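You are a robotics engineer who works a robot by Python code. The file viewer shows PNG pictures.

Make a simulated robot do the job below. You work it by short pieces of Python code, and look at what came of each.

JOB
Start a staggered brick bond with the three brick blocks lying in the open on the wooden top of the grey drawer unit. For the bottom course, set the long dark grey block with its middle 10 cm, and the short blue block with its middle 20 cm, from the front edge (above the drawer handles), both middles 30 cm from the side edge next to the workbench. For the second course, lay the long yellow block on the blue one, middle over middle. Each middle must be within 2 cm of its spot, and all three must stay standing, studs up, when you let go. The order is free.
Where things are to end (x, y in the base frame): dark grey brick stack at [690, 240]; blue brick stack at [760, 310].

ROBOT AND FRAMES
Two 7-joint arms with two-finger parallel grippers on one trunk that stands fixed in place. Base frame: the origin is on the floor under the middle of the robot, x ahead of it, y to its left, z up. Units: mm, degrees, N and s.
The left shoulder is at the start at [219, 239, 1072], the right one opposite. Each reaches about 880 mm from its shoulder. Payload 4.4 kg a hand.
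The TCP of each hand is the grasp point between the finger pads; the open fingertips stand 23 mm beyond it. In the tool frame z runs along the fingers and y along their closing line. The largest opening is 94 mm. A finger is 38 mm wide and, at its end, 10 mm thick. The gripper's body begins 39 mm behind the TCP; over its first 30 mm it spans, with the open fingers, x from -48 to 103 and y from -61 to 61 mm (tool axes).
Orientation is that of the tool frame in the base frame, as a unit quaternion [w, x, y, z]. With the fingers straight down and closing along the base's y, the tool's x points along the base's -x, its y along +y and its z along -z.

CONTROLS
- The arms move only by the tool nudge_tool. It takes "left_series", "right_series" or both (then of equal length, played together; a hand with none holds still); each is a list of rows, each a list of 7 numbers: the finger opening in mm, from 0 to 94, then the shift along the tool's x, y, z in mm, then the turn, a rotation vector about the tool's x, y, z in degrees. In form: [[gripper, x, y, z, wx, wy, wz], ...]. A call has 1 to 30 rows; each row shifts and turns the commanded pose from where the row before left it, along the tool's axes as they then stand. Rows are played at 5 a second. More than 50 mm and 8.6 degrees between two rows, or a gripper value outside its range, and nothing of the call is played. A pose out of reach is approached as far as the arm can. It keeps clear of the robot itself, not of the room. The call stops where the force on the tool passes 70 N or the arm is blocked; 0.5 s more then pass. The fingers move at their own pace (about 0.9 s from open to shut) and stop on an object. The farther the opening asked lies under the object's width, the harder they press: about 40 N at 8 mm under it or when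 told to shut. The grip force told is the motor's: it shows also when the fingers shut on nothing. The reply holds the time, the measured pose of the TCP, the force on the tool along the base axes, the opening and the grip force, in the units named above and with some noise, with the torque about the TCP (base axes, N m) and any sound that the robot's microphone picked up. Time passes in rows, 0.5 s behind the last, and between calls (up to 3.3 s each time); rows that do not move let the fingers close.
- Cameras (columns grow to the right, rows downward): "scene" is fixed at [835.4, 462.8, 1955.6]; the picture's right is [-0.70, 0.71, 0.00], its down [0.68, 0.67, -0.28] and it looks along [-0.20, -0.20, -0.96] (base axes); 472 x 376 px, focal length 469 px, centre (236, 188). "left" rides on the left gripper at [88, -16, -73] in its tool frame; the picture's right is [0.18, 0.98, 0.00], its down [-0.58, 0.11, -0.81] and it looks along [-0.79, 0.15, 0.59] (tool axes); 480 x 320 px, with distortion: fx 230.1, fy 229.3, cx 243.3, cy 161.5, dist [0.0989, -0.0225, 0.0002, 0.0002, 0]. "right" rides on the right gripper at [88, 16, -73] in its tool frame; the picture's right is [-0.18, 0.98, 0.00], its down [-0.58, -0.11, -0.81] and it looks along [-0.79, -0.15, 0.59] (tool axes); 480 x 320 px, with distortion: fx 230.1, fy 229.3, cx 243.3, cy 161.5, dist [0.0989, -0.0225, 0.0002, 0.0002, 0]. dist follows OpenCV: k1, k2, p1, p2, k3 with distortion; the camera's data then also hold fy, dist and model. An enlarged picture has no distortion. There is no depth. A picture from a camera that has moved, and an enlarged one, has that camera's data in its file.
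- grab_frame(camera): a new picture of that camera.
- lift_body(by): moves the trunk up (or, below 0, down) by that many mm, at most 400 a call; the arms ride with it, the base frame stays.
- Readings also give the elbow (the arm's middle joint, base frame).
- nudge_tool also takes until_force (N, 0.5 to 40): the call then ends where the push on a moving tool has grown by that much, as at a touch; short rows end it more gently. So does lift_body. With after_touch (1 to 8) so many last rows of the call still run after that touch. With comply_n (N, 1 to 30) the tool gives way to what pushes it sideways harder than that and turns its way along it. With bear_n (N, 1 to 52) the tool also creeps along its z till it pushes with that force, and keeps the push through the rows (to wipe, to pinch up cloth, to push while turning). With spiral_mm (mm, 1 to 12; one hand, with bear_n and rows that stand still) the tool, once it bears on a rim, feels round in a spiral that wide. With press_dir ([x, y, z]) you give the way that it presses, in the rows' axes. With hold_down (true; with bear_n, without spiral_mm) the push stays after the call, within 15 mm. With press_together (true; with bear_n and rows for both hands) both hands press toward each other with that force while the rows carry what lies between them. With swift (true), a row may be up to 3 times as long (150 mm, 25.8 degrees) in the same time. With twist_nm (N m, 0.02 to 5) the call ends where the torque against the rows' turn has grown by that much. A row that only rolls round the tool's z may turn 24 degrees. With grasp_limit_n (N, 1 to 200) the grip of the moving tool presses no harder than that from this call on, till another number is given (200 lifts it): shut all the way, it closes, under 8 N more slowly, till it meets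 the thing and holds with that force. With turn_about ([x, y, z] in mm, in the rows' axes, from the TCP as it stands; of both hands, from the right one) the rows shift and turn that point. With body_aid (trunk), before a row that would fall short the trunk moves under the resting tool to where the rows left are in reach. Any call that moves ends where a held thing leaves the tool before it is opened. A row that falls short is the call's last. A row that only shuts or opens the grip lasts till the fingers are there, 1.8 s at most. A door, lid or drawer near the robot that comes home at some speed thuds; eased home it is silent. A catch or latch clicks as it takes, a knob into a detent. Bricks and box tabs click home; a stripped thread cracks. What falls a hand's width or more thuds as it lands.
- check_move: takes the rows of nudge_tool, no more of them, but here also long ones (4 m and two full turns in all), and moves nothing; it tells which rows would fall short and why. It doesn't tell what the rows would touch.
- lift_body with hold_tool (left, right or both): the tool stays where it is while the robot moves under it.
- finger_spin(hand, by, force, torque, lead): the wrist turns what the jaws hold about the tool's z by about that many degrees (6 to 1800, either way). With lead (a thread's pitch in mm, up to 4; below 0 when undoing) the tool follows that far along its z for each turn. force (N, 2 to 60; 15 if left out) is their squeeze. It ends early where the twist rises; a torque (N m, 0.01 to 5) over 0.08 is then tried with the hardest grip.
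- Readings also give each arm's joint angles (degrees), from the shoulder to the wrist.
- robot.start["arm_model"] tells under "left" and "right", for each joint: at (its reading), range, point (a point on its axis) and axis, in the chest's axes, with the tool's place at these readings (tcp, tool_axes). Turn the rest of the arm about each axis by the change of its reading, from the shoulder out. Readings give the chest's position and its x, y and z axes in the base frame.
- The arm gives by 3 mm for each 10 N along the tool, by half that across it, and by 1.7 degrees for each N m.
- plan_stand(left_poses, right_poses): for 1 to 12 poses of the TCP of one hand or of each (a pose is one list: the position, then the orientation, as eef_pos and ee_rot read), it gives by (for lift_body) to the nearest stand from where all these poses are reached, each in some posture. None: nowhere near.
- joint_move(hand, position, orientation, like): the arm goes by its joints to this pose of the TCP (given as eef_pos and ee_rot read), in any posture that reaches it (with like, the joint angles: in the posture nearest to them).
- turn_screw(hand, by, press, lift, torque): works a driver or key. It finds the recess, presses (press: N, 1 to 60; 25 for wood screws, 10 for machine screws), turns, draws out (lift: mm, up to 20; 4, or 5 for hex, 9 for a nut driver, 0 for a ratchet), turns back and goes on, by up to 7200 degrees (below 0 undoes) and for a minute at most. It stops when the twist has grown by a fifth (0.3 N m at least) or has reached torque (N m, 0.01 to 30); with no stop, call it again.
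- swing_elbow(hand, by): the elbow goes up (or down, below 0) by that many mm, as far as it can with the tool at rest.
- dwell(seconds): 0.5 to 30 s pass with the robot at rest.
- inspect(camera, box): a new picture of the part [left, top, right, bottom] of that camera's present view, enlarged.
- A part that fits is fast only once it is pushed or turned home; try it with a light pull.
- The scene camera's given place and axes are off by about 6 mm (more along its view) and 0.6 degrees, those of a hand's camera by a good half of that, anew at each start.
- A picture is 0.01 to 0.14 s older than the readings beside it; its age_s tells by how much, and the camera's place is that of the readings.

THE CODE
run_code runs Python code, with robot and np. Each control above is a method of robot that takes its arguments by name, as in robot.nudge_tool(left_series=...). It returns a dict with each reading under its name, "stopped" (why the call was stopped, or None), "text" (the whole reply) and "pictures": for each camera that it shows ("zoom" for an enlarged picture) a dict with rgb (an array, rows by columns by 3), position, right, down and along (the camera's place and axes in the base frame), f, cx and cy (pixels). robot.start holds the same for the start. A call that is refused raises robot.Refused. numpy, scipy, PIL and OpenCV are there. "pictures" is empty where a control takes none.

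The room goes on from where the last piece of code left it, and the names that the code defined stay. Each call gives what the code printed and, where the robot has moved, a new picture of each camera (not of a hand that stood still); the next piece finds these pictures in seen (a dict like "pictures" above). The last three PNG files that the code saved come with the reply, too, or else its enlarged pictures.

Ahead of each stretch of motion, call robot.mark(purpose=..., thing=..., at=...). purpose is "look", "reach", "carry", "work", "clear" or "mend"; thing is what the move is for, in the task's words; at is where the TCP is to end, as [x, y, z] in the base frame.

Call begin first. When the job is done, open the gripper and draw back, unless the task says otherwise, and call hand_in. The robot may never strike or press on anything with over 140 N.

Request:
begin()

```text
The code runs in /workdir/runs/start0.
time_s: 0.0
left_eef_pos: [463.0, 386.9, 1213.4]
left_ee_rot: [0.0, 0.0, 1.0, 0.0]
left_contact_force: [0.0, -0.1, -0.3]
left_torque: [0.01, 0.0, 0.0]
left_width: 94.0
left_gripper_force: 0.0
left_joint angles: [80.6, 137.9, -19.1, 119.7, 138.2, -99.4, 29.3]
left_elbow: [158.4, 534.3, 1296.6]
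right_eef_pos: [495.5, -340.3, 1142.9]
right_ee_rot: [0.001, 0.0, 1.0, 0.001]
right_contact_force: [-0.3, 0.1, -0.6]
right_torque: [-0.05, 0.03, -0.03]
right_width: 93.7
right_gripper_force: 0.0
right_joint angles: [77.4, 118.1, -12.5, 127.5, -52.4, 99.5, -130.9]
right_elbow: [256.5, -577.6, 1227.4]
trunk travel left (down, up): [-90.0, 299.0]
chest position: [175.8, -0.3, 1081.2]
chest axes: [[0.832, -0.0002, -0.5548], [0.0002, 1.0, 0.0], [0.5548, -0.0001, 0.832]]
at 0 s; pictures: scene, right, left
```

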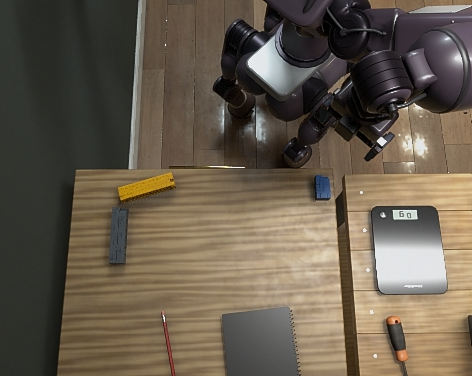

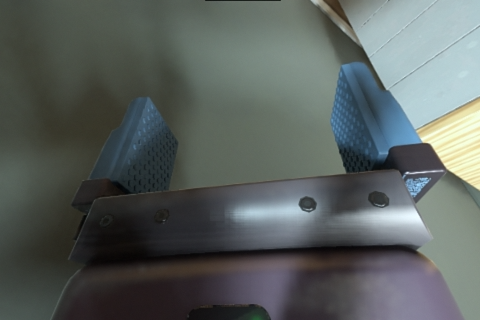

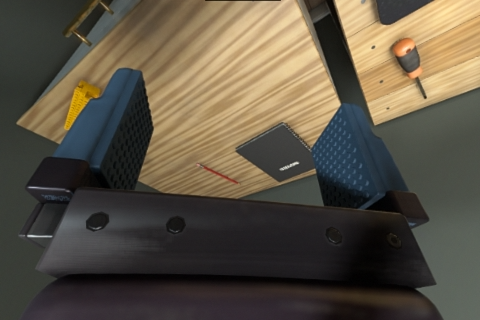

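```python
import json
from PIL import Image
S=robot.start
print({k:(v if k not in('pictures','text') else None) for k,v in S.items()})
for k,p in S['pictures'].items():
    print(k,{a:b for a,b in p.items() if a!='rgb'})
r1=robot.inspect(camera='scene',box=[95,160,195,270])
r2=robot.inspect(camera='scene',box=[290,155,370,215])
for r in (r1,r2):
    print(r['text']); print({a:b for a,b in r['pictures']['zoom'].items() if a!='rgb'}, r['pictures']['zoom']['rgb'].shape)
Image.fromarray(r1['pictures']['zoom']['rgb']).save('z1.png')
Image.fromarray(r2['pictures']['zoom']['rgb']).save('z2.png')
Image.fromarray(S['pictures']['scene']['rgb']).resize((1416,1128),Image.LANCZOS).save('s.png')
```

```text
{'stopped': None, 'text': None, 'time_s': 0.0, 'left_eef_pos': [463.0, 386.9, 1213.4], 'left_ee_rot': [0.0, 0.0, 1.0, 0.0], 'left_contact_force': [0.0, -0.1, -0.3], 'left_torque': [0.01, 0.0, 0.0], 'left_width': 94.0, 'left_gripper_force': 0.0, 'left_joint angles': [80.6, 137.9, -19.1, 119.7, 138.2, -99.4, 29.3], 'left_elbow': [158.4, 534.3, 1296.6], 'right_eef_pos': [495.5, -340.3, 1142.9], 'right_ee_rot': [0.001, 0.0, 1.0, 0.001], 'right_contact_force': [-0.3, 0.1, -0.6], 'right_torque': [-0.05, 0.03, -0.03], 'right_width': 93.7, 'right_gripper_force': 0.0, 'right_joint angles': [77.4, 118.1, -12.5, 127.5, -52.4, 99.5, -130.9], 'right_elbow': [256.5, -577.6, 1227.4], 'trunk travel left (down, up)': [-90.0, 299.0], 'chest position': [175.8, -0.3, 1081.2], 'chest axes': [[0.832, -0.0002, -0.5548], [0.0002, 1.0, 0.0], [0.5548, -0.0001, 0.832]], 'pictures': None, 'arm_model': {'left': {'at': [80.61, 137.95, -19.12, 119.72, 138.17, -99.38, 29.32], 'range': [[-66.0, 170.0], [-23.0, 147.0], [-147.0, 147.0], [2.0, 144.0], [-164.0, 164.0], [-115.0, 115.0], [-172.0, 172.0]], 'point': [[20.0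, 170.8, 0.0], [41.6, 239.4, 17.5], [-15.1, 328.8, 54.9], [-133.7, 534.3, 170.8], [-71.6, 501.2, 261.8], [75.3, 387.6, 405.8], [105.8, 387.6, 360.1]], 'axis': [[0.0, -0.9553, -0.2955], [0.1632, -0.2916, 0.9425], [0.5046, -0.7963, -0.3337], [0.7476, 0.5963, -0.2925], [-0.6252, 0.4832, -0.6128], [-0.4076, -0.8718, -0.2716], [-0.5547, 0.0001, 0.8321]], 'slides': [False, False, False, False, False, False, False], 'tcp': [165.2, 387.6, 271.1], 'tool_axes': [[-0.8321, 0.0002, -0.5547], [0.0002, 1.0, 0.0], [0.5547, -0.0001, -0.8321]]}, 'right': {'at': [77.37, 118.1, -12.53, 127.52, -52.45, 99.46, -130.94], 'range': [[-66.0, 170.0], [-23.0, 147.0], [-147.0, 147.0], [2.0, 144.0], [-164.0, 164.0], [-115.0, 115.0], [-172.0, 172.0]], 'point': [[20.0, -170.8, 0.0], [41.3, -239.7, 16.3], [20.6, -343.7, 53.3], [-14.5, -579.1, 167.6], [38.4, -515.6, 247.6], [143.4, -340.5, 364.0], [173.9, -340.5, 318.2]], 'axis': [[0.0, -0.9553, 0.2955], [-0.2187, -0.2884, -0.9322], [-0.1847, -0.9258, 0.3297], [-0.8879, 0.301, 0.3478], [0.4466, 0.7451, 0.4953], [-0.6285, 0.6553, -0.4191], [0.5548, -0.0001, -0.832]], 'slides': [False, False, False, False, False, False, False], 'tcp': [233.2, -340.5, 229.2], 'tool_axes': [[-0.832, 0.0, -0.5548], [0.0001, 1.0, 0.0], [0.5548, -0.0001, -0.832]]}}}
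scene {'position': array([ 835.4,  462.8, 1955.6]), 'right': array([-0.7021,  0.7121,  0.    ]), 'down': array([ 0.6837,  0.6742, -0.2794]), 'along': array([-0.1989, -0.1961, -0.9602]), 'f': 468.9, 'cx': 236.0, 'cy': 188.0, 'age_s': 0.109}
right {'position': array([ 407.8, -325. , 1213.7]), 'right': array([ 1.834e-01,  9.831e-01, -7.000e-04]), 'down': array([ 0.581 , -0.1079,  0.8068]), 'along': array([ 0.793 , -0.1484, -0.5909]), 'f': 230.1, 'cx': 243.3, 'cy': 161.5, 'fy': 229.3, 'dist': array([ 0.0989, -0.0225,  0.0002,  0.0002,  0.    ]), 'model': 'radial', 'age_s': 0.042}
left {'position': array([ 375.5,  370.2, 1287.1]), 'right': array([-1.844e-01,  9.829e-01, -7.000e-04]), 'down': array([0.5808, 0.1095, 0.8066]), 'along': array([ 0.7928,  0.1484, -0.5911]), 'f': 230.1, 'cx': 243.3, 'cy': 161.5, 'fy': 229.3, 'dist': array([ 0.0989, -0.0225,  0.0002,  0.0002,  0.    ]), 'model': 'radial', 'age_s': 0.042}
3.42 times; it has an f, cx and cy of its own
{'position': array([ 835.4,  462.8, 1955.6]), 'right': array([-0.7021,  0.7121,  0.    ]), 'down': array([ 0.6837,  0.6742, -0.2794]), 'along': array([-0.1989, -0.1961, -0.9602]), 'f': 1602.8, 'cx': 547.1, 'cy': 95.7, 'age_s': 0.109} (376, 472, 3)
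5.90 times; it has an f, cx and cy of its own
{'position': array([ 835.4,  462.8, 1955.6]), 'right': array([-0.7021,  0.7121,  0.    ]), 'down': array([ 0.6837,  0.6742, -0.2794]), 'along': array([-0.1989, -0.1961, -0.9602]), 'f': 2766.5, 'cx': -318.6, 'cy': 205.7, 'age_s': 0.109} (376, 472, 3)
at 0 s; pictures: z1.png, z2.png, s.png
```

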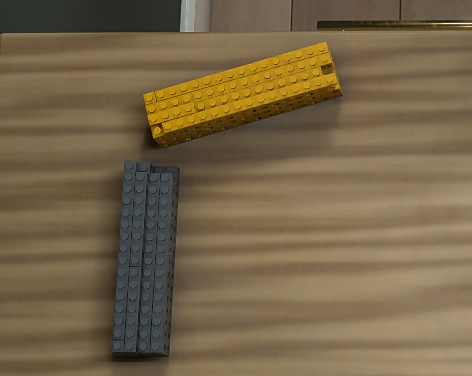

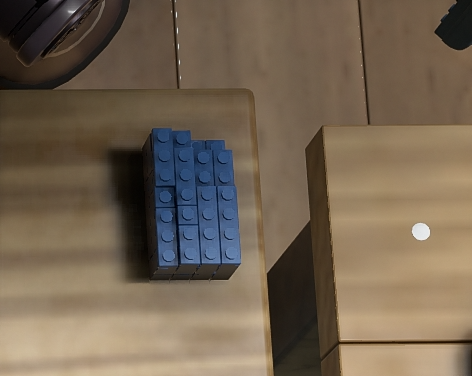

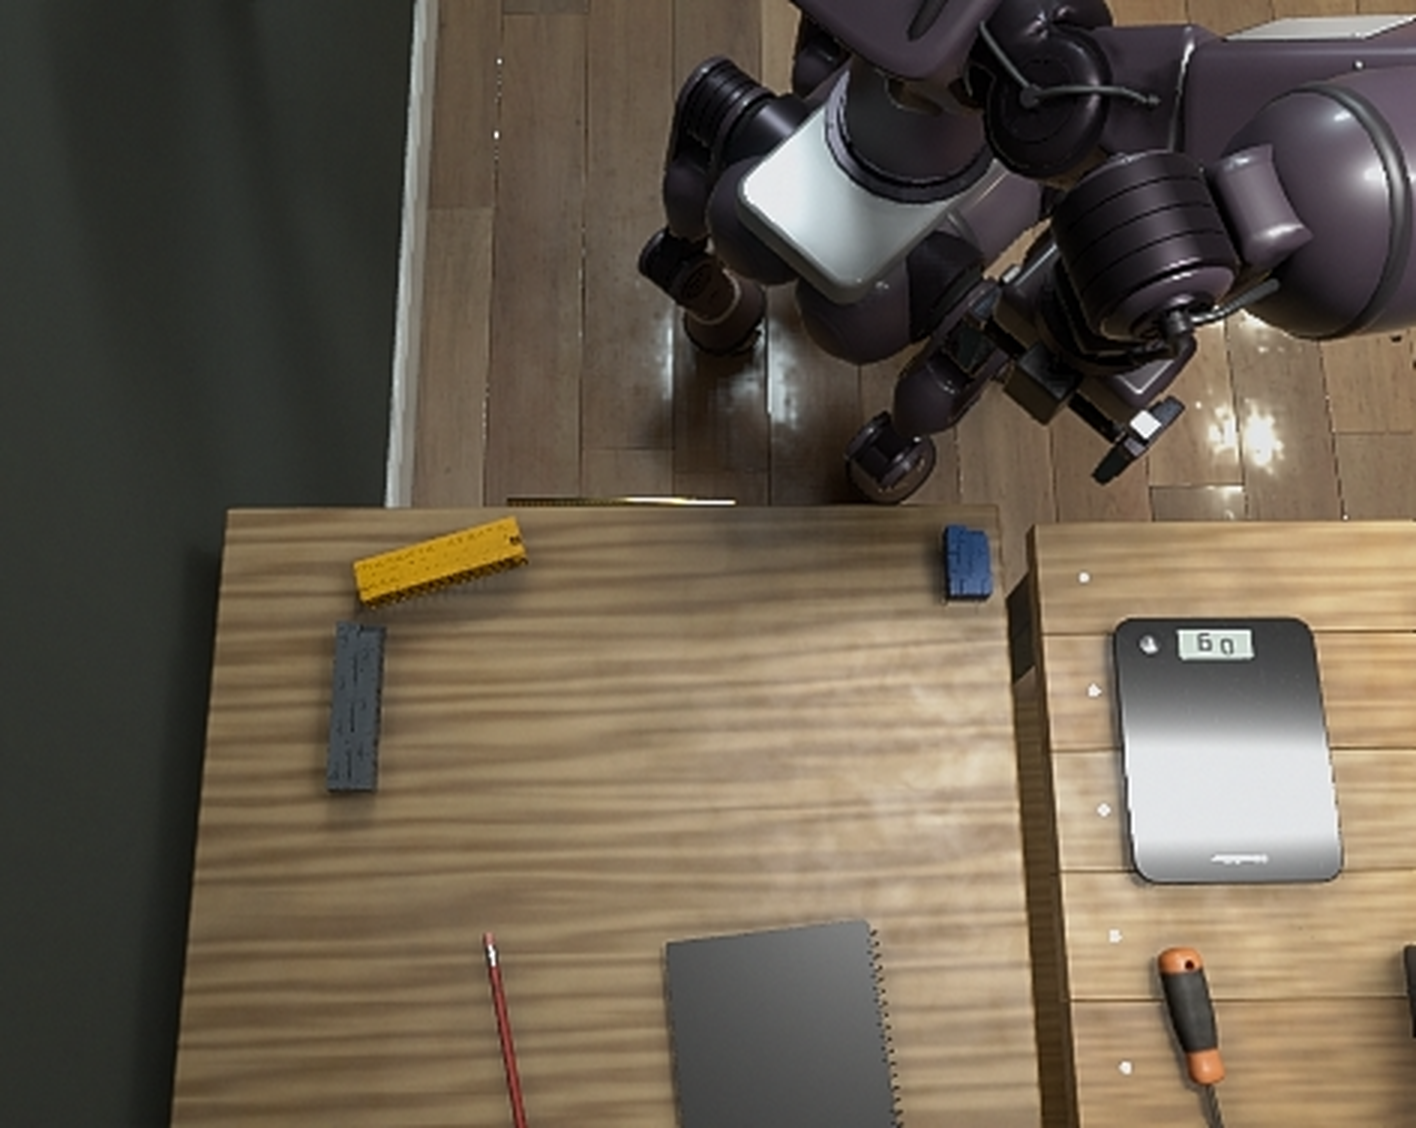

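```python
def show(cam,box,name,scale=2):
    r=robot.inspect(camera=cam,box=box); z=r['pictures']['zoom']
    im=Image.fromarray(z['rgb']); im=im.resize((im.width*scale,im.height*scale),Image.LANCZOS); im.save(name)
    z=dict(z); z['scale']=scale
    return z
zy=show('scene',[110,162,185,212],'zy.png')
zg=show('scene',[85,200,155,270],'zg.png')
zl=show('left',[0,0,240,160],'zl.png')
for z in (zy,zg,zl): print({a:b for a,b in z.items() if a!='rgb'})
```

```text
{'position': array([ 835.4,  462.8, 1955.6]), 'right': array([-0.7021,  0.7121,  0.    ]), 'down': array([ 0.6837,  0.6742, -0.2794]), 'along': array([-0.1989, -0.1961, -0.9602]), 'f': 2950.9, 'cx': 793.0, 'cy': 194.3, 'age_s': 0.109, 'scale': 2}
{'position': array([ 835.4,  462.8, 1955.6]), 'right': array([-0.7021,  0.7121,  0.    ]), 'down': array([ 0.6837,  0.6742, -0.2794]), 'along': array([-0.1989, -0.1961, -0.9602]), 'f': 2518.7, 'cx': 859.1, 'cy': -64.5, 'age_s': 0.109, 'scale': 2}
{'position': array([ 375.5,  370.2, 1287.1]), 'right': array([-1.844e-01,  9.829e-01, -7.000e-04]), 'down': array([0.5808, 0.1095, 0.8066]), 'along': array([ 0.7928,  0.1484, -0.5911]), 'f': 477.9, 'cx': 478.5, 'cy': 322.9, 'age_s': 0.042, 'scale': 2}
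at 0 s; pictures: zy.png, zg.png, zl.png
```

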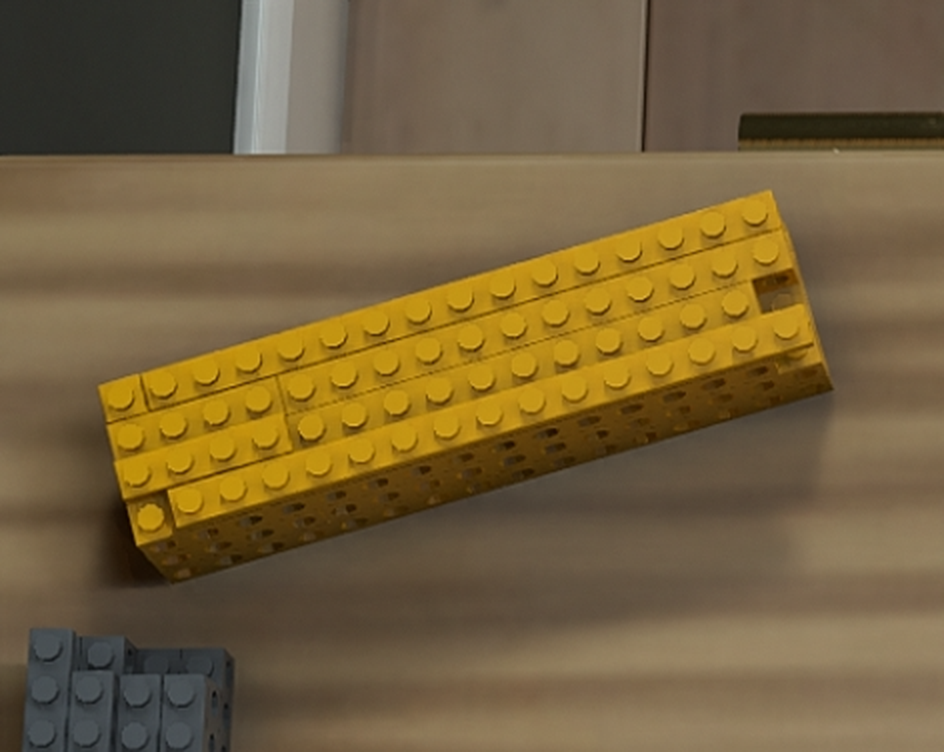

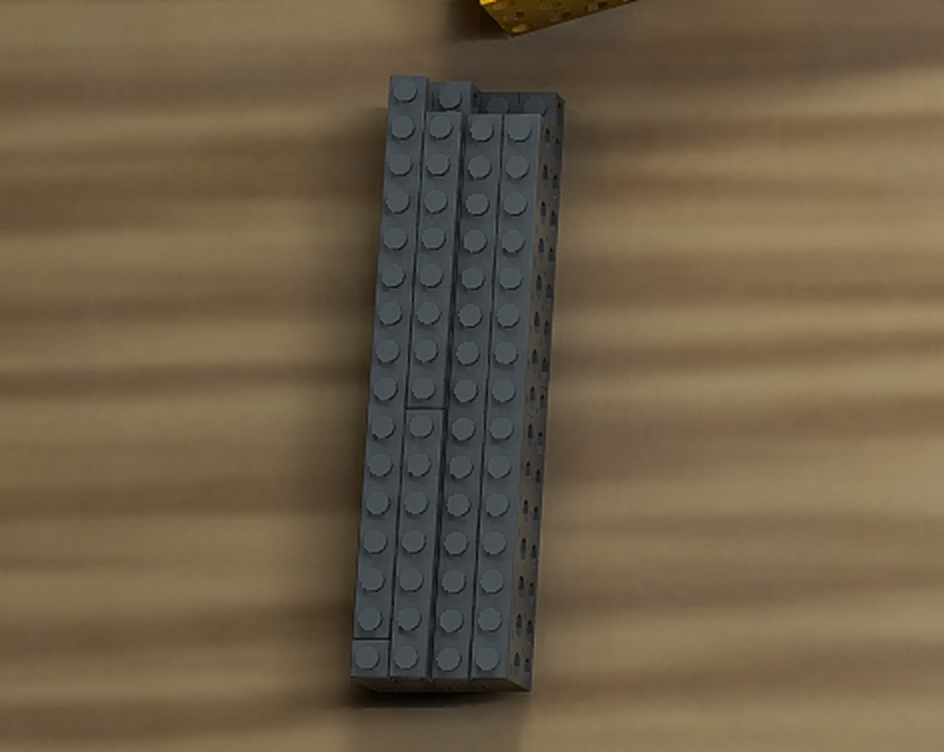

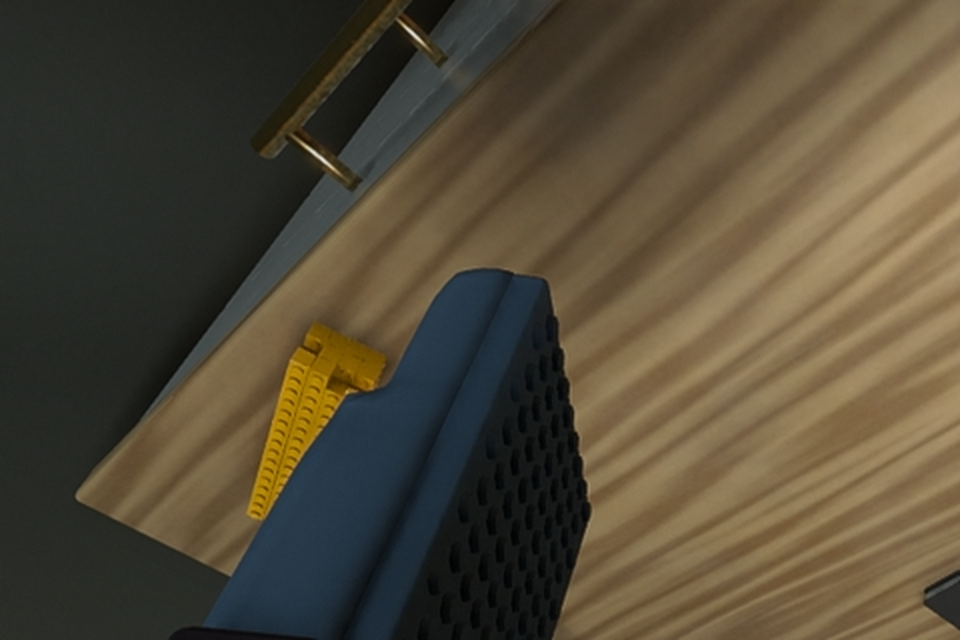

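```python
zn=show('scene',[150,290,310,376],'zn.png')
zln=show('left',[185,105,335,205],'zln.png')
zc=show('scene',[55,150,135,214],'zc.png')
for z in (zn,zln,zc): print({a:b for a,b in z.items() if a!='rgb'})
```

```text
{'position': array([ 835.4,  462.8, 1955.6]), 'right': array([-0.7021,  0.7121,  0.    ]), 'down': array([ 0.6837,  0.6742, -0.2794]), 'along': array([-0.1989, -0.1961, -0.9602]), 'f': 1383.3, 'cx': 253.7, 'cy': -178.6, 'age_s': 0.109, 'scale': 2}
{'position': array([ 375.5,  370.2, 1287.1]), 'right': array([-1.844e-01,  9.829e-01, -7.000e-04]), 'down': array([0.5808, 0.1095, 0.8066]), 'along': array([ 0.7928,  0.1484, -0.5911]), 'f': 737.4, 'cx': 187.9, 'cy': 180.6, 'age_s': 0.042, 'scale': 2}
{'position': array([ 835.4,  462.8, 1955.6]), 'right': array([-0.7021,  0.7121,  0.    ]), 'down': array([ 0.6837,  0.6742, -0.2794]), 'along': array([-0.1989, -0.1961, -0.9602]), 'f': 2754.8, 'cx': 1064.4, 'cy': 223.2, 'age_s': 0.109, 'scale': 2}
at 0 s; pictures: zn.png, zln.png, zc.png
```

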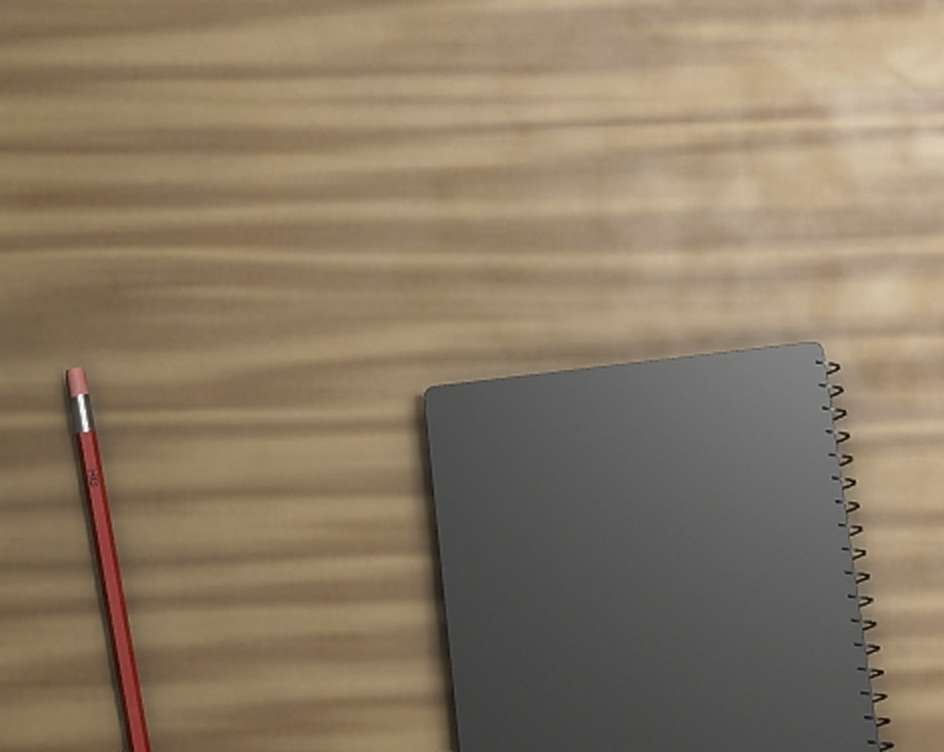

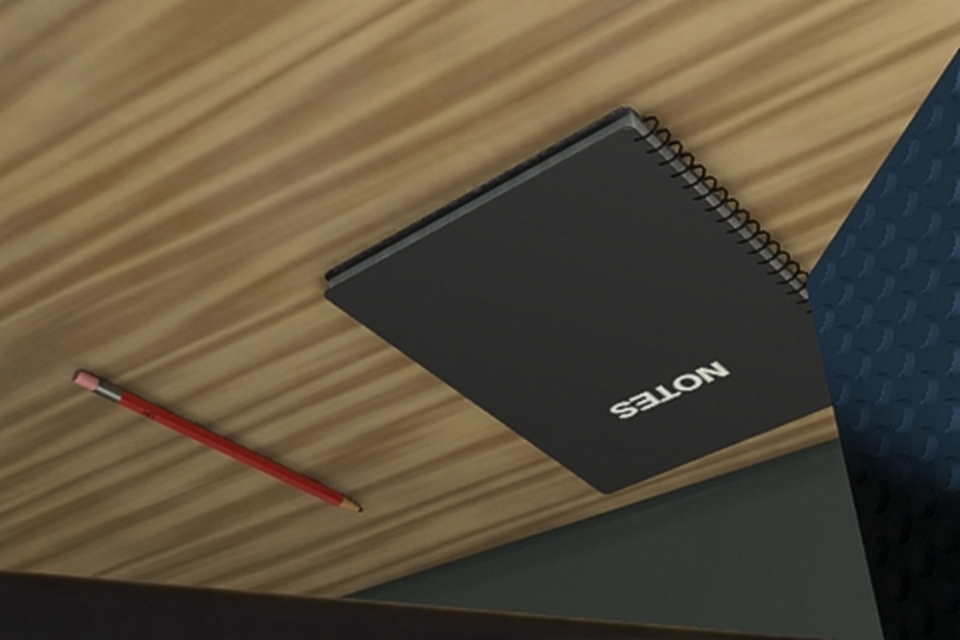

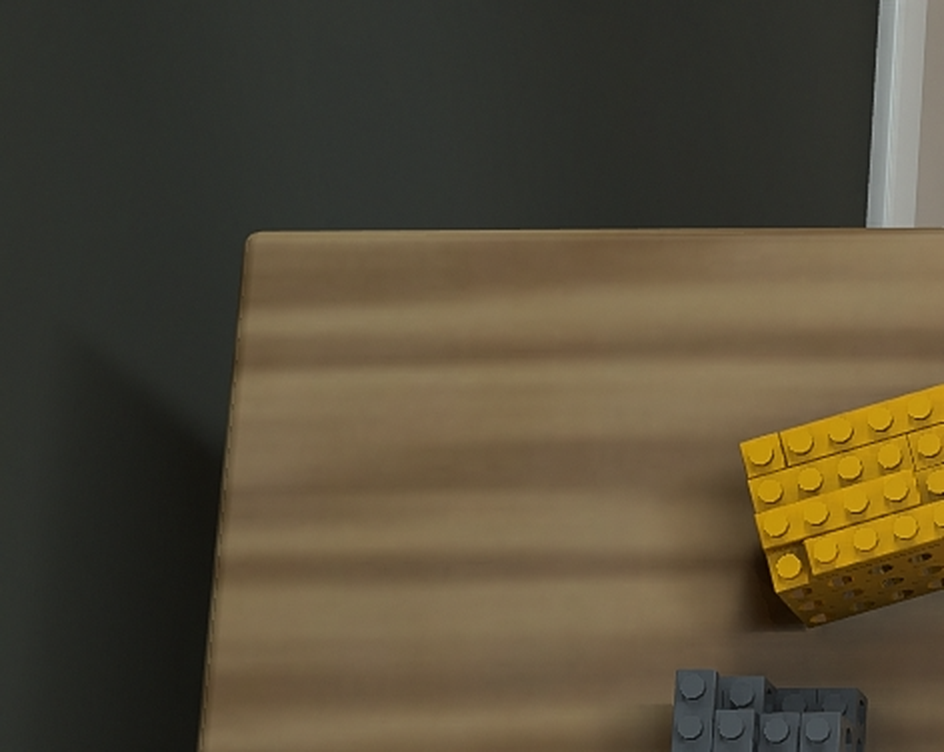

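```python
import cv2
def ray(z,u,v):
    s=z.get('scale',1)
    u=(u+0.5)/s-0.5 if False else u/s; v=v/s
    x=(u-z['cx'])/z['f']; y=(v-z['cy'])/z.get('fy',z['f'])
    if 'dist' in z:
        p=cv2.undistortPoints(np.array([[[u,v]]],float),np.array([[z['f'],0,z['cx']],[0,z['fy'],z['cy']],[0,0,1]]),np.array(z['dist']))[0,0]; x,y=p
    d=x*np.array(z['right'])+y*np.array(z['down'])+np.array(z['along'])
    return np.array(z['position'],float),d/np.linalg.norm(d)
def tri(*rs):
    A=np.zeros((3,3));b=np.zeros(3)
    for o,d in rs:
        M=np.eye(3)-np.outer(d,d);A+=M;b+=M@o
    p=np.linalg.solve(A,b)
    return p,[round(float(np.linalg.norm(np.cross(p-o,d))),1) for o,d in rs]
def onz(z,u,v,h):
    o,d=ray(z,u,v); return o+d*(h-o[2])/d[2]
np.set_printoptions(precision=1,suppress=True)
print('pencil eraser',tri(ray(zn,76,370),ray(zln,77,376)))
print('pencil ferrule',tri(ray(zn,85,432),ray(zln,122,398)))
print('nb corner',tri(ray(zn,424,388),ray(zln,324,295)))
print('nb corner2',tri(ray(zn,822,341),ray(zln,630,124)))
print('table corner',tri(ray(zc,247,232),ray(zl,76,497)))
print('yellow top far',tri(ray(zy,99,386),ray(zl,248,516)))
print('yellow top near',tri(ray(zy,771,190),ray(zl,294,349)))
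```

```text
pencil eraser (array([927.2, 334. , 903. ]), [3.5, 3.5])
pencil ferrule (array([939.6, 353.6, 904. ]), [4.5, 4.5])
nb corner (array([841.1, 431.1, 910.2]), [4.7, 4.7])
nb corner2 (array([726.1, 522.9, 909.7]), [4.5, 4.5])
table corner (array([852.1, -55. , 896.1]), [1.7, 1.7])
yellow top far (array([812.2,  62.4, 927.9]), [1.9, 1.9])
yellow top near (array([699.9, 119.1, 918.6]), [2.2, 2.2])
at 0 s; pictures: none, as the robot has not moved
```

```python
zb=show('scene',[300,165,345,210],'zb.png')
H=899
zz2=dict(r2['pictures']['zoom'])
A=onz(zc,247,232,H); B=onz(zz2,254,89,H); C=onz(zz2,271,375,H); 
sc=S['pictures']['scene']
D=onz(sc,1041/3,1120/3,H)
print('front edge',A,B,np.linalg.norm(A-B),'side',C,D)
e=(A-B)/np.linalg.norm(A-B); n=(D-B)/np.linalg.norm(D-B)
print(e*100,n*100,np.degrees(np.arctan2(n[1],n[0])),np.degrees(np.arctan2(e[1],e[0])))
print('targets',B+300*e+100*n,B+300*e+200*n)
for h in (920,925,930,935,940):
    a=onz(zy,121,397,h);b=onz(zy,755,212,h);c=onz(zy,787,327,h);d=onz(zy,189,499,h)
    print(h,'Y',np.linalg.norm(a-b),np.linalg.norm(b-c),np.linalg.norm(c-d))
    a=onz(zg,405,92,h);b=onz(zg,366,659,h);c=onz(zg,487,659,h)
    print(h,'G',np.linalg.norm(a-b),np.linalg.norm(b-c))
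```

```text
front edge [851.3 -55.4 899. ] [419.8 376.8 899. ] 610.7512484837808 side [503.8 459.5 899. ] [741.8 698.6 899. ]
[ 70.7 -70.8   0. ] [70.7 70.7  0. ] 44.980790233354 -45.04519644088028
targets [702.5 235.2 899. ] [773.2 305.9 899. ]
920 Y 119.79730439433234 23.149369445461748 112.30731096550352
920 G 119.40559531861508 24.77903527006976
925 Y 119.21890875704788 23.037601535817746 111.7650779075395
925 G 118.82909089934783 24.65939913995165
930 Y 118.64051311976365 22.925833626173695 111.22284484957561
930 G 118.25258648008074 24.539763009833496
935 Y 118.06211748247937 22.8140657165297 110.68061179161155
935 G 117.67608206081356 24.420126879715422
940 Y 117.483721845195 22.70229780688575 110.13837873364756
940 G 117.09957764154638 24.300490749597152
at 0 s; pictures: zb.png
```

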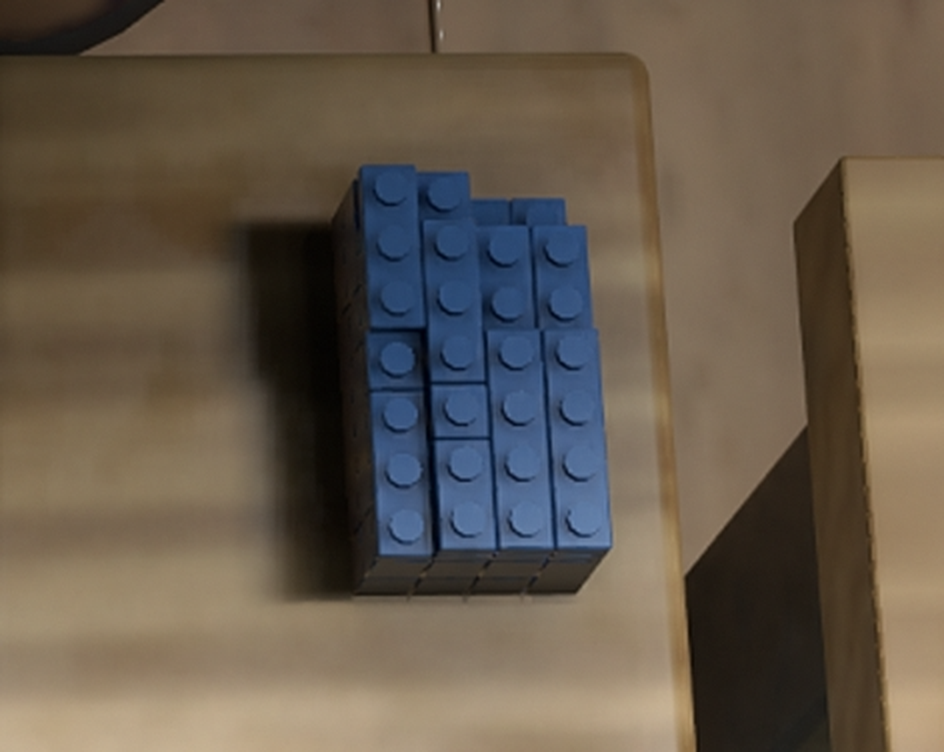

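```python
from scipy.spatial.transform import Rotation as R
from scipy.optimize import least_squares
def proj(z,P):
    P=np.atleast_2d(P)-np.array(z['position'])
    x=P@np.array(z['right']);y=P@np.array(z['down']);w=P@np.array(z['along'])
    x=x/w;y=y/w
    if 'dist' in z:
        k1,k2,p1,p2,k3=z['dist'];r2=x*x+y*y;g=1+k1*r2+k2*r2**2+k3*r2**3
        x,y=x*g+2*p1*x*y+p2*(r2+2*x*x),y*g+p1*(r2+2*y*y)+2*p2*x*y
    s=z.get('scale',1)
    return np.c_[(x*z['f']+z['cx'])*s,(y*z.get('fy',z['f'])+z['cy'])*s]
def height(z,bot,top,H):
    p=onz(z,*bot,H)
    r=least_squares(lambda h:proj(z,p+[0,0,h[0]])[0]-top,[30]); return p,r.x,r.fun
print('blue',height(zb,(577,594),(611,548),H),height(zb,(355,594),(378,556),H))
print('yellow',height(zy,(172,584),(137,545),H),height(zy,(833,389),(812,345),H))
print('grey',height(zg,(530,690),(505,678),H))
hb=H+36
bc=[onz(zb,*p,hb) for p in [(390,188),(405,524),(583,518)]]
print(bc, 'blue centre',(bc[0]+bc[2])/2, np.degrees(np.arctan2(*(bc[1]-bc[0])[1::-1])))
hb=H+31
g=[onz(zg,*p,hb) for p in [(405,92),(366,659),(487,659)]]
print('grey centre',(g[0]+g[2])/2, np.degrees(np.arctan2(*(g[1]-g[0])[1::-1])))
y=[onz(zy,*p,hb) for p in [(755,212),(121,397),(787,327)]]
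print('yellow centre',(y[1]+y[2])/2, np.degrees(np.arctan2(*(y[1]-y[0])[1::-1])))

def Rq(q): return R.from_quat([q[1],q[2],q[3],q[0]])
def Ryaw(yaw): return R.from_euler('z',yaw,degrees=True)*Rq([0,0,1,0])
def qof(r):
    q=r.as_quat(); return [q[3],q[0],q[1],q[2]]
def rows_from(p0,r0,poses):
    rows=[];p=np.array(p0,float);r=r0
    for (pp,rr,g) in poses:
        d=r.inv().apply(np.array(pp)-p); w=np.degrees((r.inv()*rr).as_rotvec())
        rows.append([float(g),*map(float,d),*map(float,w)]); p=np.array(pp,float); r=rr
    return rows
p0=S['left_eef_pos'];r0=Rq(S['left_ee_rot'])
plan=[([455,400,1020],45),([455,400,925],45),([455,400,1000],45),([760,310,1000],45),([760,310,925],45),([760,310,1010],45),([825,135,1010],42),([825,135,925],42),([825,135,1000],42),([690,240,1000],45),([690,240,925],45),([690,240,1010],45),([755,100,1010],-30),([755,100,925],-30),([755,100,1030],-30),([760,310,1030],45),([760,310,960],45),([700,310,1100],45)]
rr=rows_from(p0,r0,[(p,Ryaw(y),70) for p,y in plan])
print(robot.check_move(left_series=rr)['text'])
```

```text
blue (array([486.5, 422.2, 899. ]), array([24.8]), array([0.7, 0.5])) (array([508.2, 400.2, 899. ]), array([20.4]), array([1.4, 0.9]))
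yellow (array([826.6,  87.5, 899. ]), array([28.1]), array([-0.9,  0.8])) (array([715.2, 147.1, 899. ]), array([29.3]), array([ 1.3, -0.6]))
grey (array([917.2, 195.4, 899. ]), array([22.1]), array([ 0.5, -1. ]))
[array([473.3, 367.4, 935. ]), array([507.3, 400.6, 935. ]), array([489.8, 417.2, 935. ])] blue centre [481.6 392.3 935. ] 44.25106933641966
grey centre [883.5 141.9 930. ] 44.93954240633238
yellow centre [763.3 103.8 930. ] -28.165230578635423
every row is in reach
at 0 s; pictures: scene
```

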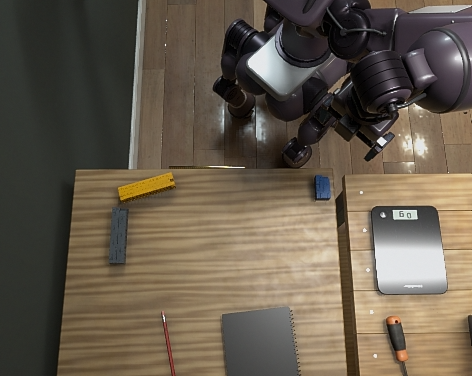

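```python
zw=show('left',[320,0,480,130],'zw.png')
zws=show('scene',[335,270,445,376],'zws.png')
```

```text
at 0 s; pictures: zw.png, zws.png
```

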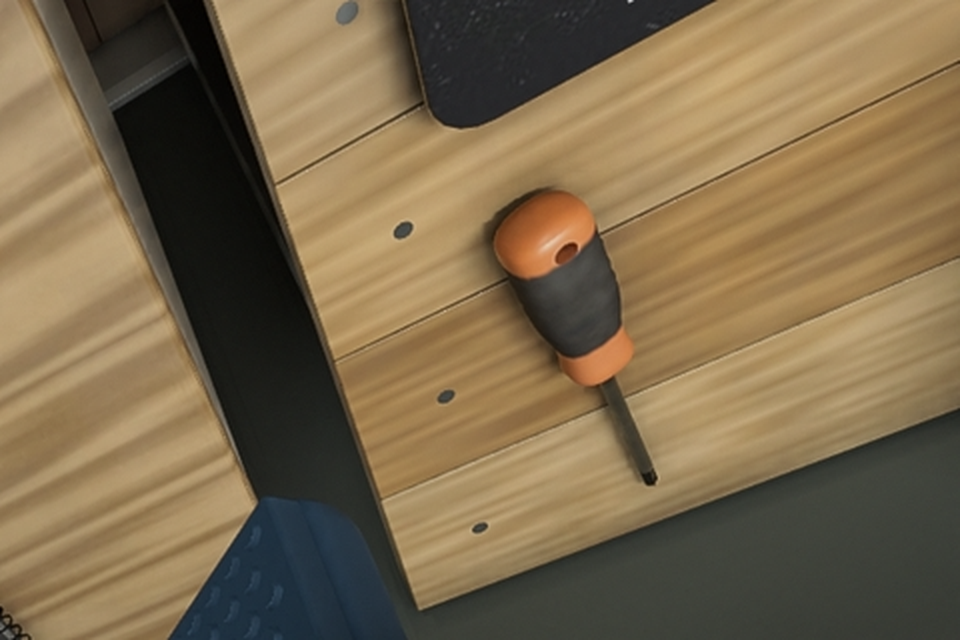

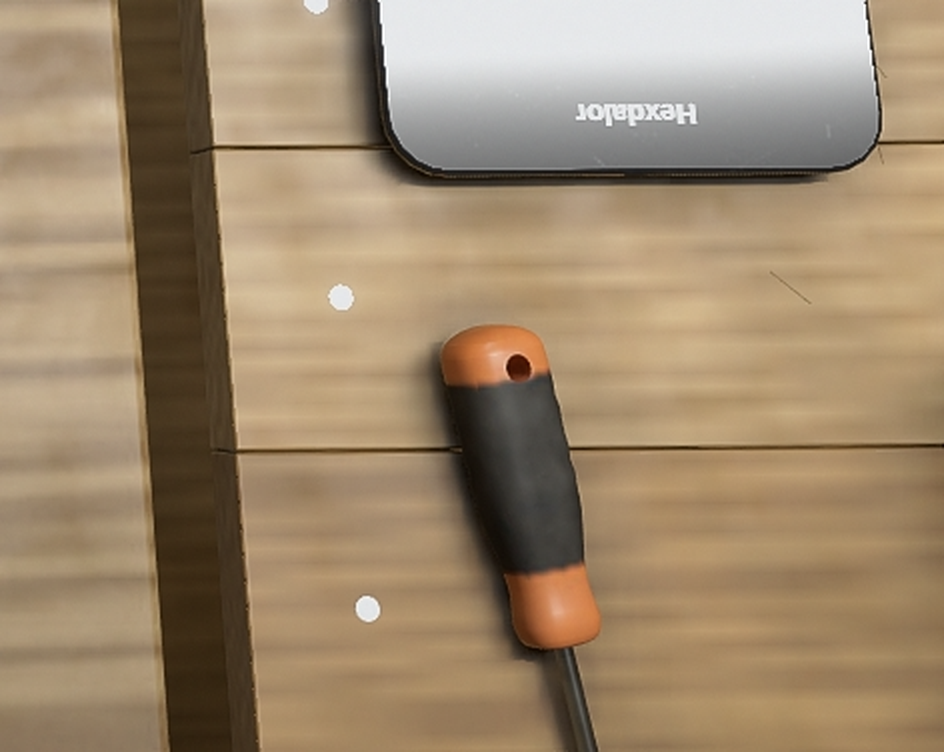

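```python
for a,b in [((341,297),(403,230)),((368,608),(446,397)),((316,2),(347,13)),((518,368),(567,253))]:
    p,e_=tri(ray(zws,*a),ray(zw,*b)); print(p,e_)
wb=tri(ray(zws,341,297),ray(zw,403,230))[0][2]
from scipy.interpolate import CubicSpline, PchipInterpolator
state={'r':S}
def cur():
    r=state['r']; return np.array(r['left_eef_pos'],float),Rq(r['left_ee_rot'])
def yaw_of(r):
    x=-r.apply([1,0,0]); return np.degrees(np.arctan2(x[1],x[0]))
def path(way,g0,vmax=40,wmax=7.5,start=None,round_mm=35):
    """way: list of (pos,yaw,opening). Rounded polyline, eased at both ends."""
    p,r=start if start else cur()
    y0=yaw_of(r)
    K=np.array([[*p,y0,g0]]+[[*w[0],w[1],w[2]] for w in way],float)
    # dense polyline with quadratic corner rounding
    pts=[K[0]]
    def L(a,b): return max(np.linalg.norm(a[:3]-b[:3]),abs(a[3]-b[3])*vmax/wmax,1e-6)
    for i in range(1,len(K)-1):
        a=K[i]+(K[i-1]-K[i])*min(0.5,round_mm/np.linalg.norm(K[i-1][:3]-K[i][:3]))
        b=K[i]+(K[i+1]-K[i])*min(0.5,round_mm/np.linalg.norm(K[i+1][:3]-K[i][:3]))
        for t in np.linspace(0,1,20): pts.append((1-t)**2*a+2*t*(1-t)*K[i]+t*t*b)
    pts.append(K[-1]); pts=np.array(pts)
    s=np.r_[0,np.cumsum([L(a,b) for a,b in zip(pts[:-1],pts[1:])])]
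    T=s[-1]
    for n in range(2,31):
        w=np.minimum(1,np.minimum((np.arange(n)+0.7)/2.5,(n-np.arange(n)-0.4)/3.0)); w=w/w.sum()*T
        if w.max()<=vmax: break
    ss=np.cumsum(w)
    Q=np.array([np.interp(ss,s,pts[:,j]) for j in range(5)]).T
    # residual tilt is taken out along the way
    res=(r*Ryaw(y0).inv()).as_rotvec()
    poses=[(q[:3],R.from_rotvec(res*(1-u/T))*Ryaw(q[3]),float(np.clip(q[4],0,94))) for q,u in zip(Q,ss)]
    return rows_from(p,r,poses)
def rep(r):
    state['r']=r
    print('t',r['time_s'],'stopped',r['stopped'],'pos',r['left_eef_pos'],'yaw %.1f'%yaw_of(Rq(r['left_ee_rot'])),'z-axis',Rq(r['left_ee_rot']).apply([0,0,1])*100,'F',r['left_contact_force'],'T',r['left_torque'],'w',r['left_width'],'g',r['left_gripper_force'],'J',r['left_joint angles'],'elbow',r['left_elbow'])
    for l in r['text'].split('\n'):
        if any(k in l.lower() for k in('sound','heard','click','thud','micro')): print(l)
def go(way,g0,kw={},**k):
    rows=path(way,g0,**k); r=robot.nudge_tool(left_series=rows,**kw); print(len(rows),'rows'); rep(r); return r
if wb<935:
    robot.mark(purpose='reach',thing='short blue block',at=[470,394,925])
    r=go([([466,390,1000],45,70)],94)
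    print(r['text'])
```

```text
[585.1 677.  801.5] [5.5, 5.5]
[654.6 746.6 802.4] [5.5, 5.5]
[515.5 607.7 800.3] [5.3, 5.3]
[568.1 726.4 833.7] [5.8, 5.8]
9 rows
t 2.4 stopped None pos [464.0, 391.5, 1002.7] yaw 45.0 z-axis [  -0.    -0.4 -100. ] F [0.1, 0.7, 0.3] T [0.0, 0.01, -0.03] w 69.9 g 0.0 J [79.0, 135.1, -47.7, 140.5, 116.4, -68.3, 79.0] elbow [179.0, 550.4, 1277.7]
time_s: 2.4
left_eef_pos: [464.0, 391.5, 1002.7]
left_ee_rot: [-0.001, -0.383, 0.924, -0.002]
left_contact_force: [0.1, 0.7, 0.3]
left_torque: [0.0, 0.01, -0.03]
left_width: 69.9
left_gripper_force: 0.0
left_joint angles: [79.0, 135.1, -47.7, 140.5, 116.4, -68.3, 79.0]
left_elbow: [179.0, 550.4, 1277.7]
right_eef_pos: [495.6, -340.2, 1142.9]
right_ee_rot: [0.001, 0.0, 1.0, 0.001]
right_contact_force: [-0.5, 0.5, 0.1]
right_torque: [0.0, -0.01, 0.02]
right_width: 93.7
right_gripper_force: 0.0
right_joint angles: [77.5, 118.3, -12.6, 127.5, -52.3, 99.4, -131.0]
right_elbow: [255.2, -578.1, 1228.4]
left joints allow a turn about the tool's z of: [250.0, -100.0]
trunk travel left (down, up): [-90.0, 299.0]
chest position: [176.2, -0.2, 1080.8]
chest axes: [[0.8312, -0.0001, -0.556], [0.0, 1.0, -0.0001], [0.556, 0.0001, 0.8312]]
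at 2 s; pictures: scene, left
```

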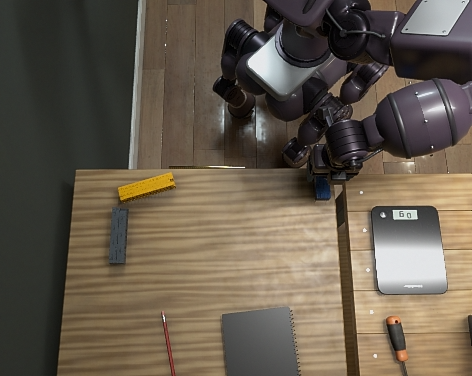

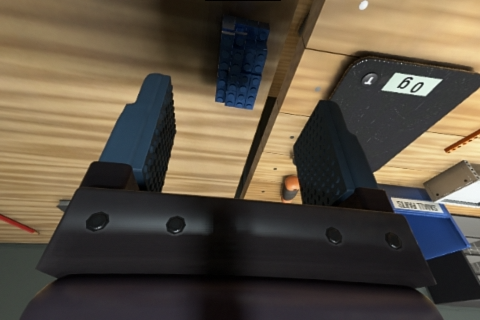

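```python
def show(cam,box,name,scale=2,gain=1.0):
    r=robot.inspect(camera=cam,box=box); z=r['pictures']['zoom']
    a=z['rgb']
    if gain!=1: a=(255*(a/255.)**(1/gain)).astype(np.uint8)
    im=Image.fromarray(a); im=im.resize((im.width*scale,im.height*scale),Image.LANCZOS); im.save(name)
    z=dict(z); z['scale']=scale
    return z
L1=seen['left']; print({a:b for a,b in L1.items() if a!='rgb'})
b1=show('left',[170,5,335,115],'b1.png',3,1.8)
b1w=show('left',[230,0,480,215],'b1w.png',2,1.3)
print({a:b for a,b in b1.items() if a!='rgb'})
print(robot.dwell.__doc__)
```

```text
{'position': array([ 415.4,  318.4, 1074.2]), 'right': array([-0.8,  0.6, -0. ]), 'down': array([0.3, 0.5, 0.8]), 'along': array([ 0.5,  0.7, -0.6]), 'f': 230.1, 'cx': 243.3, 'cy': 161.5, 'fy': 229.3, 'dist': array([ 0.1, -0. ,  0. ,  0. ,  0. ]), 'model': 'radial', 'age_s': 0.023}
{'position': array([ 415.4,  318.4, 1074.2]), 'right': array([-0.8,  0.6, -0. ]), 'down': array([0.3, 0.5, 0.8]), 'along': array([ 0.5,  0.7, -0.6]), 'f': 679.8, 'cx': 213.8, 'cy': 451.0, 'age_s': 0.023, 'scale': 3}
None
at 2 s; pictures: b1.png, b1w.png
```

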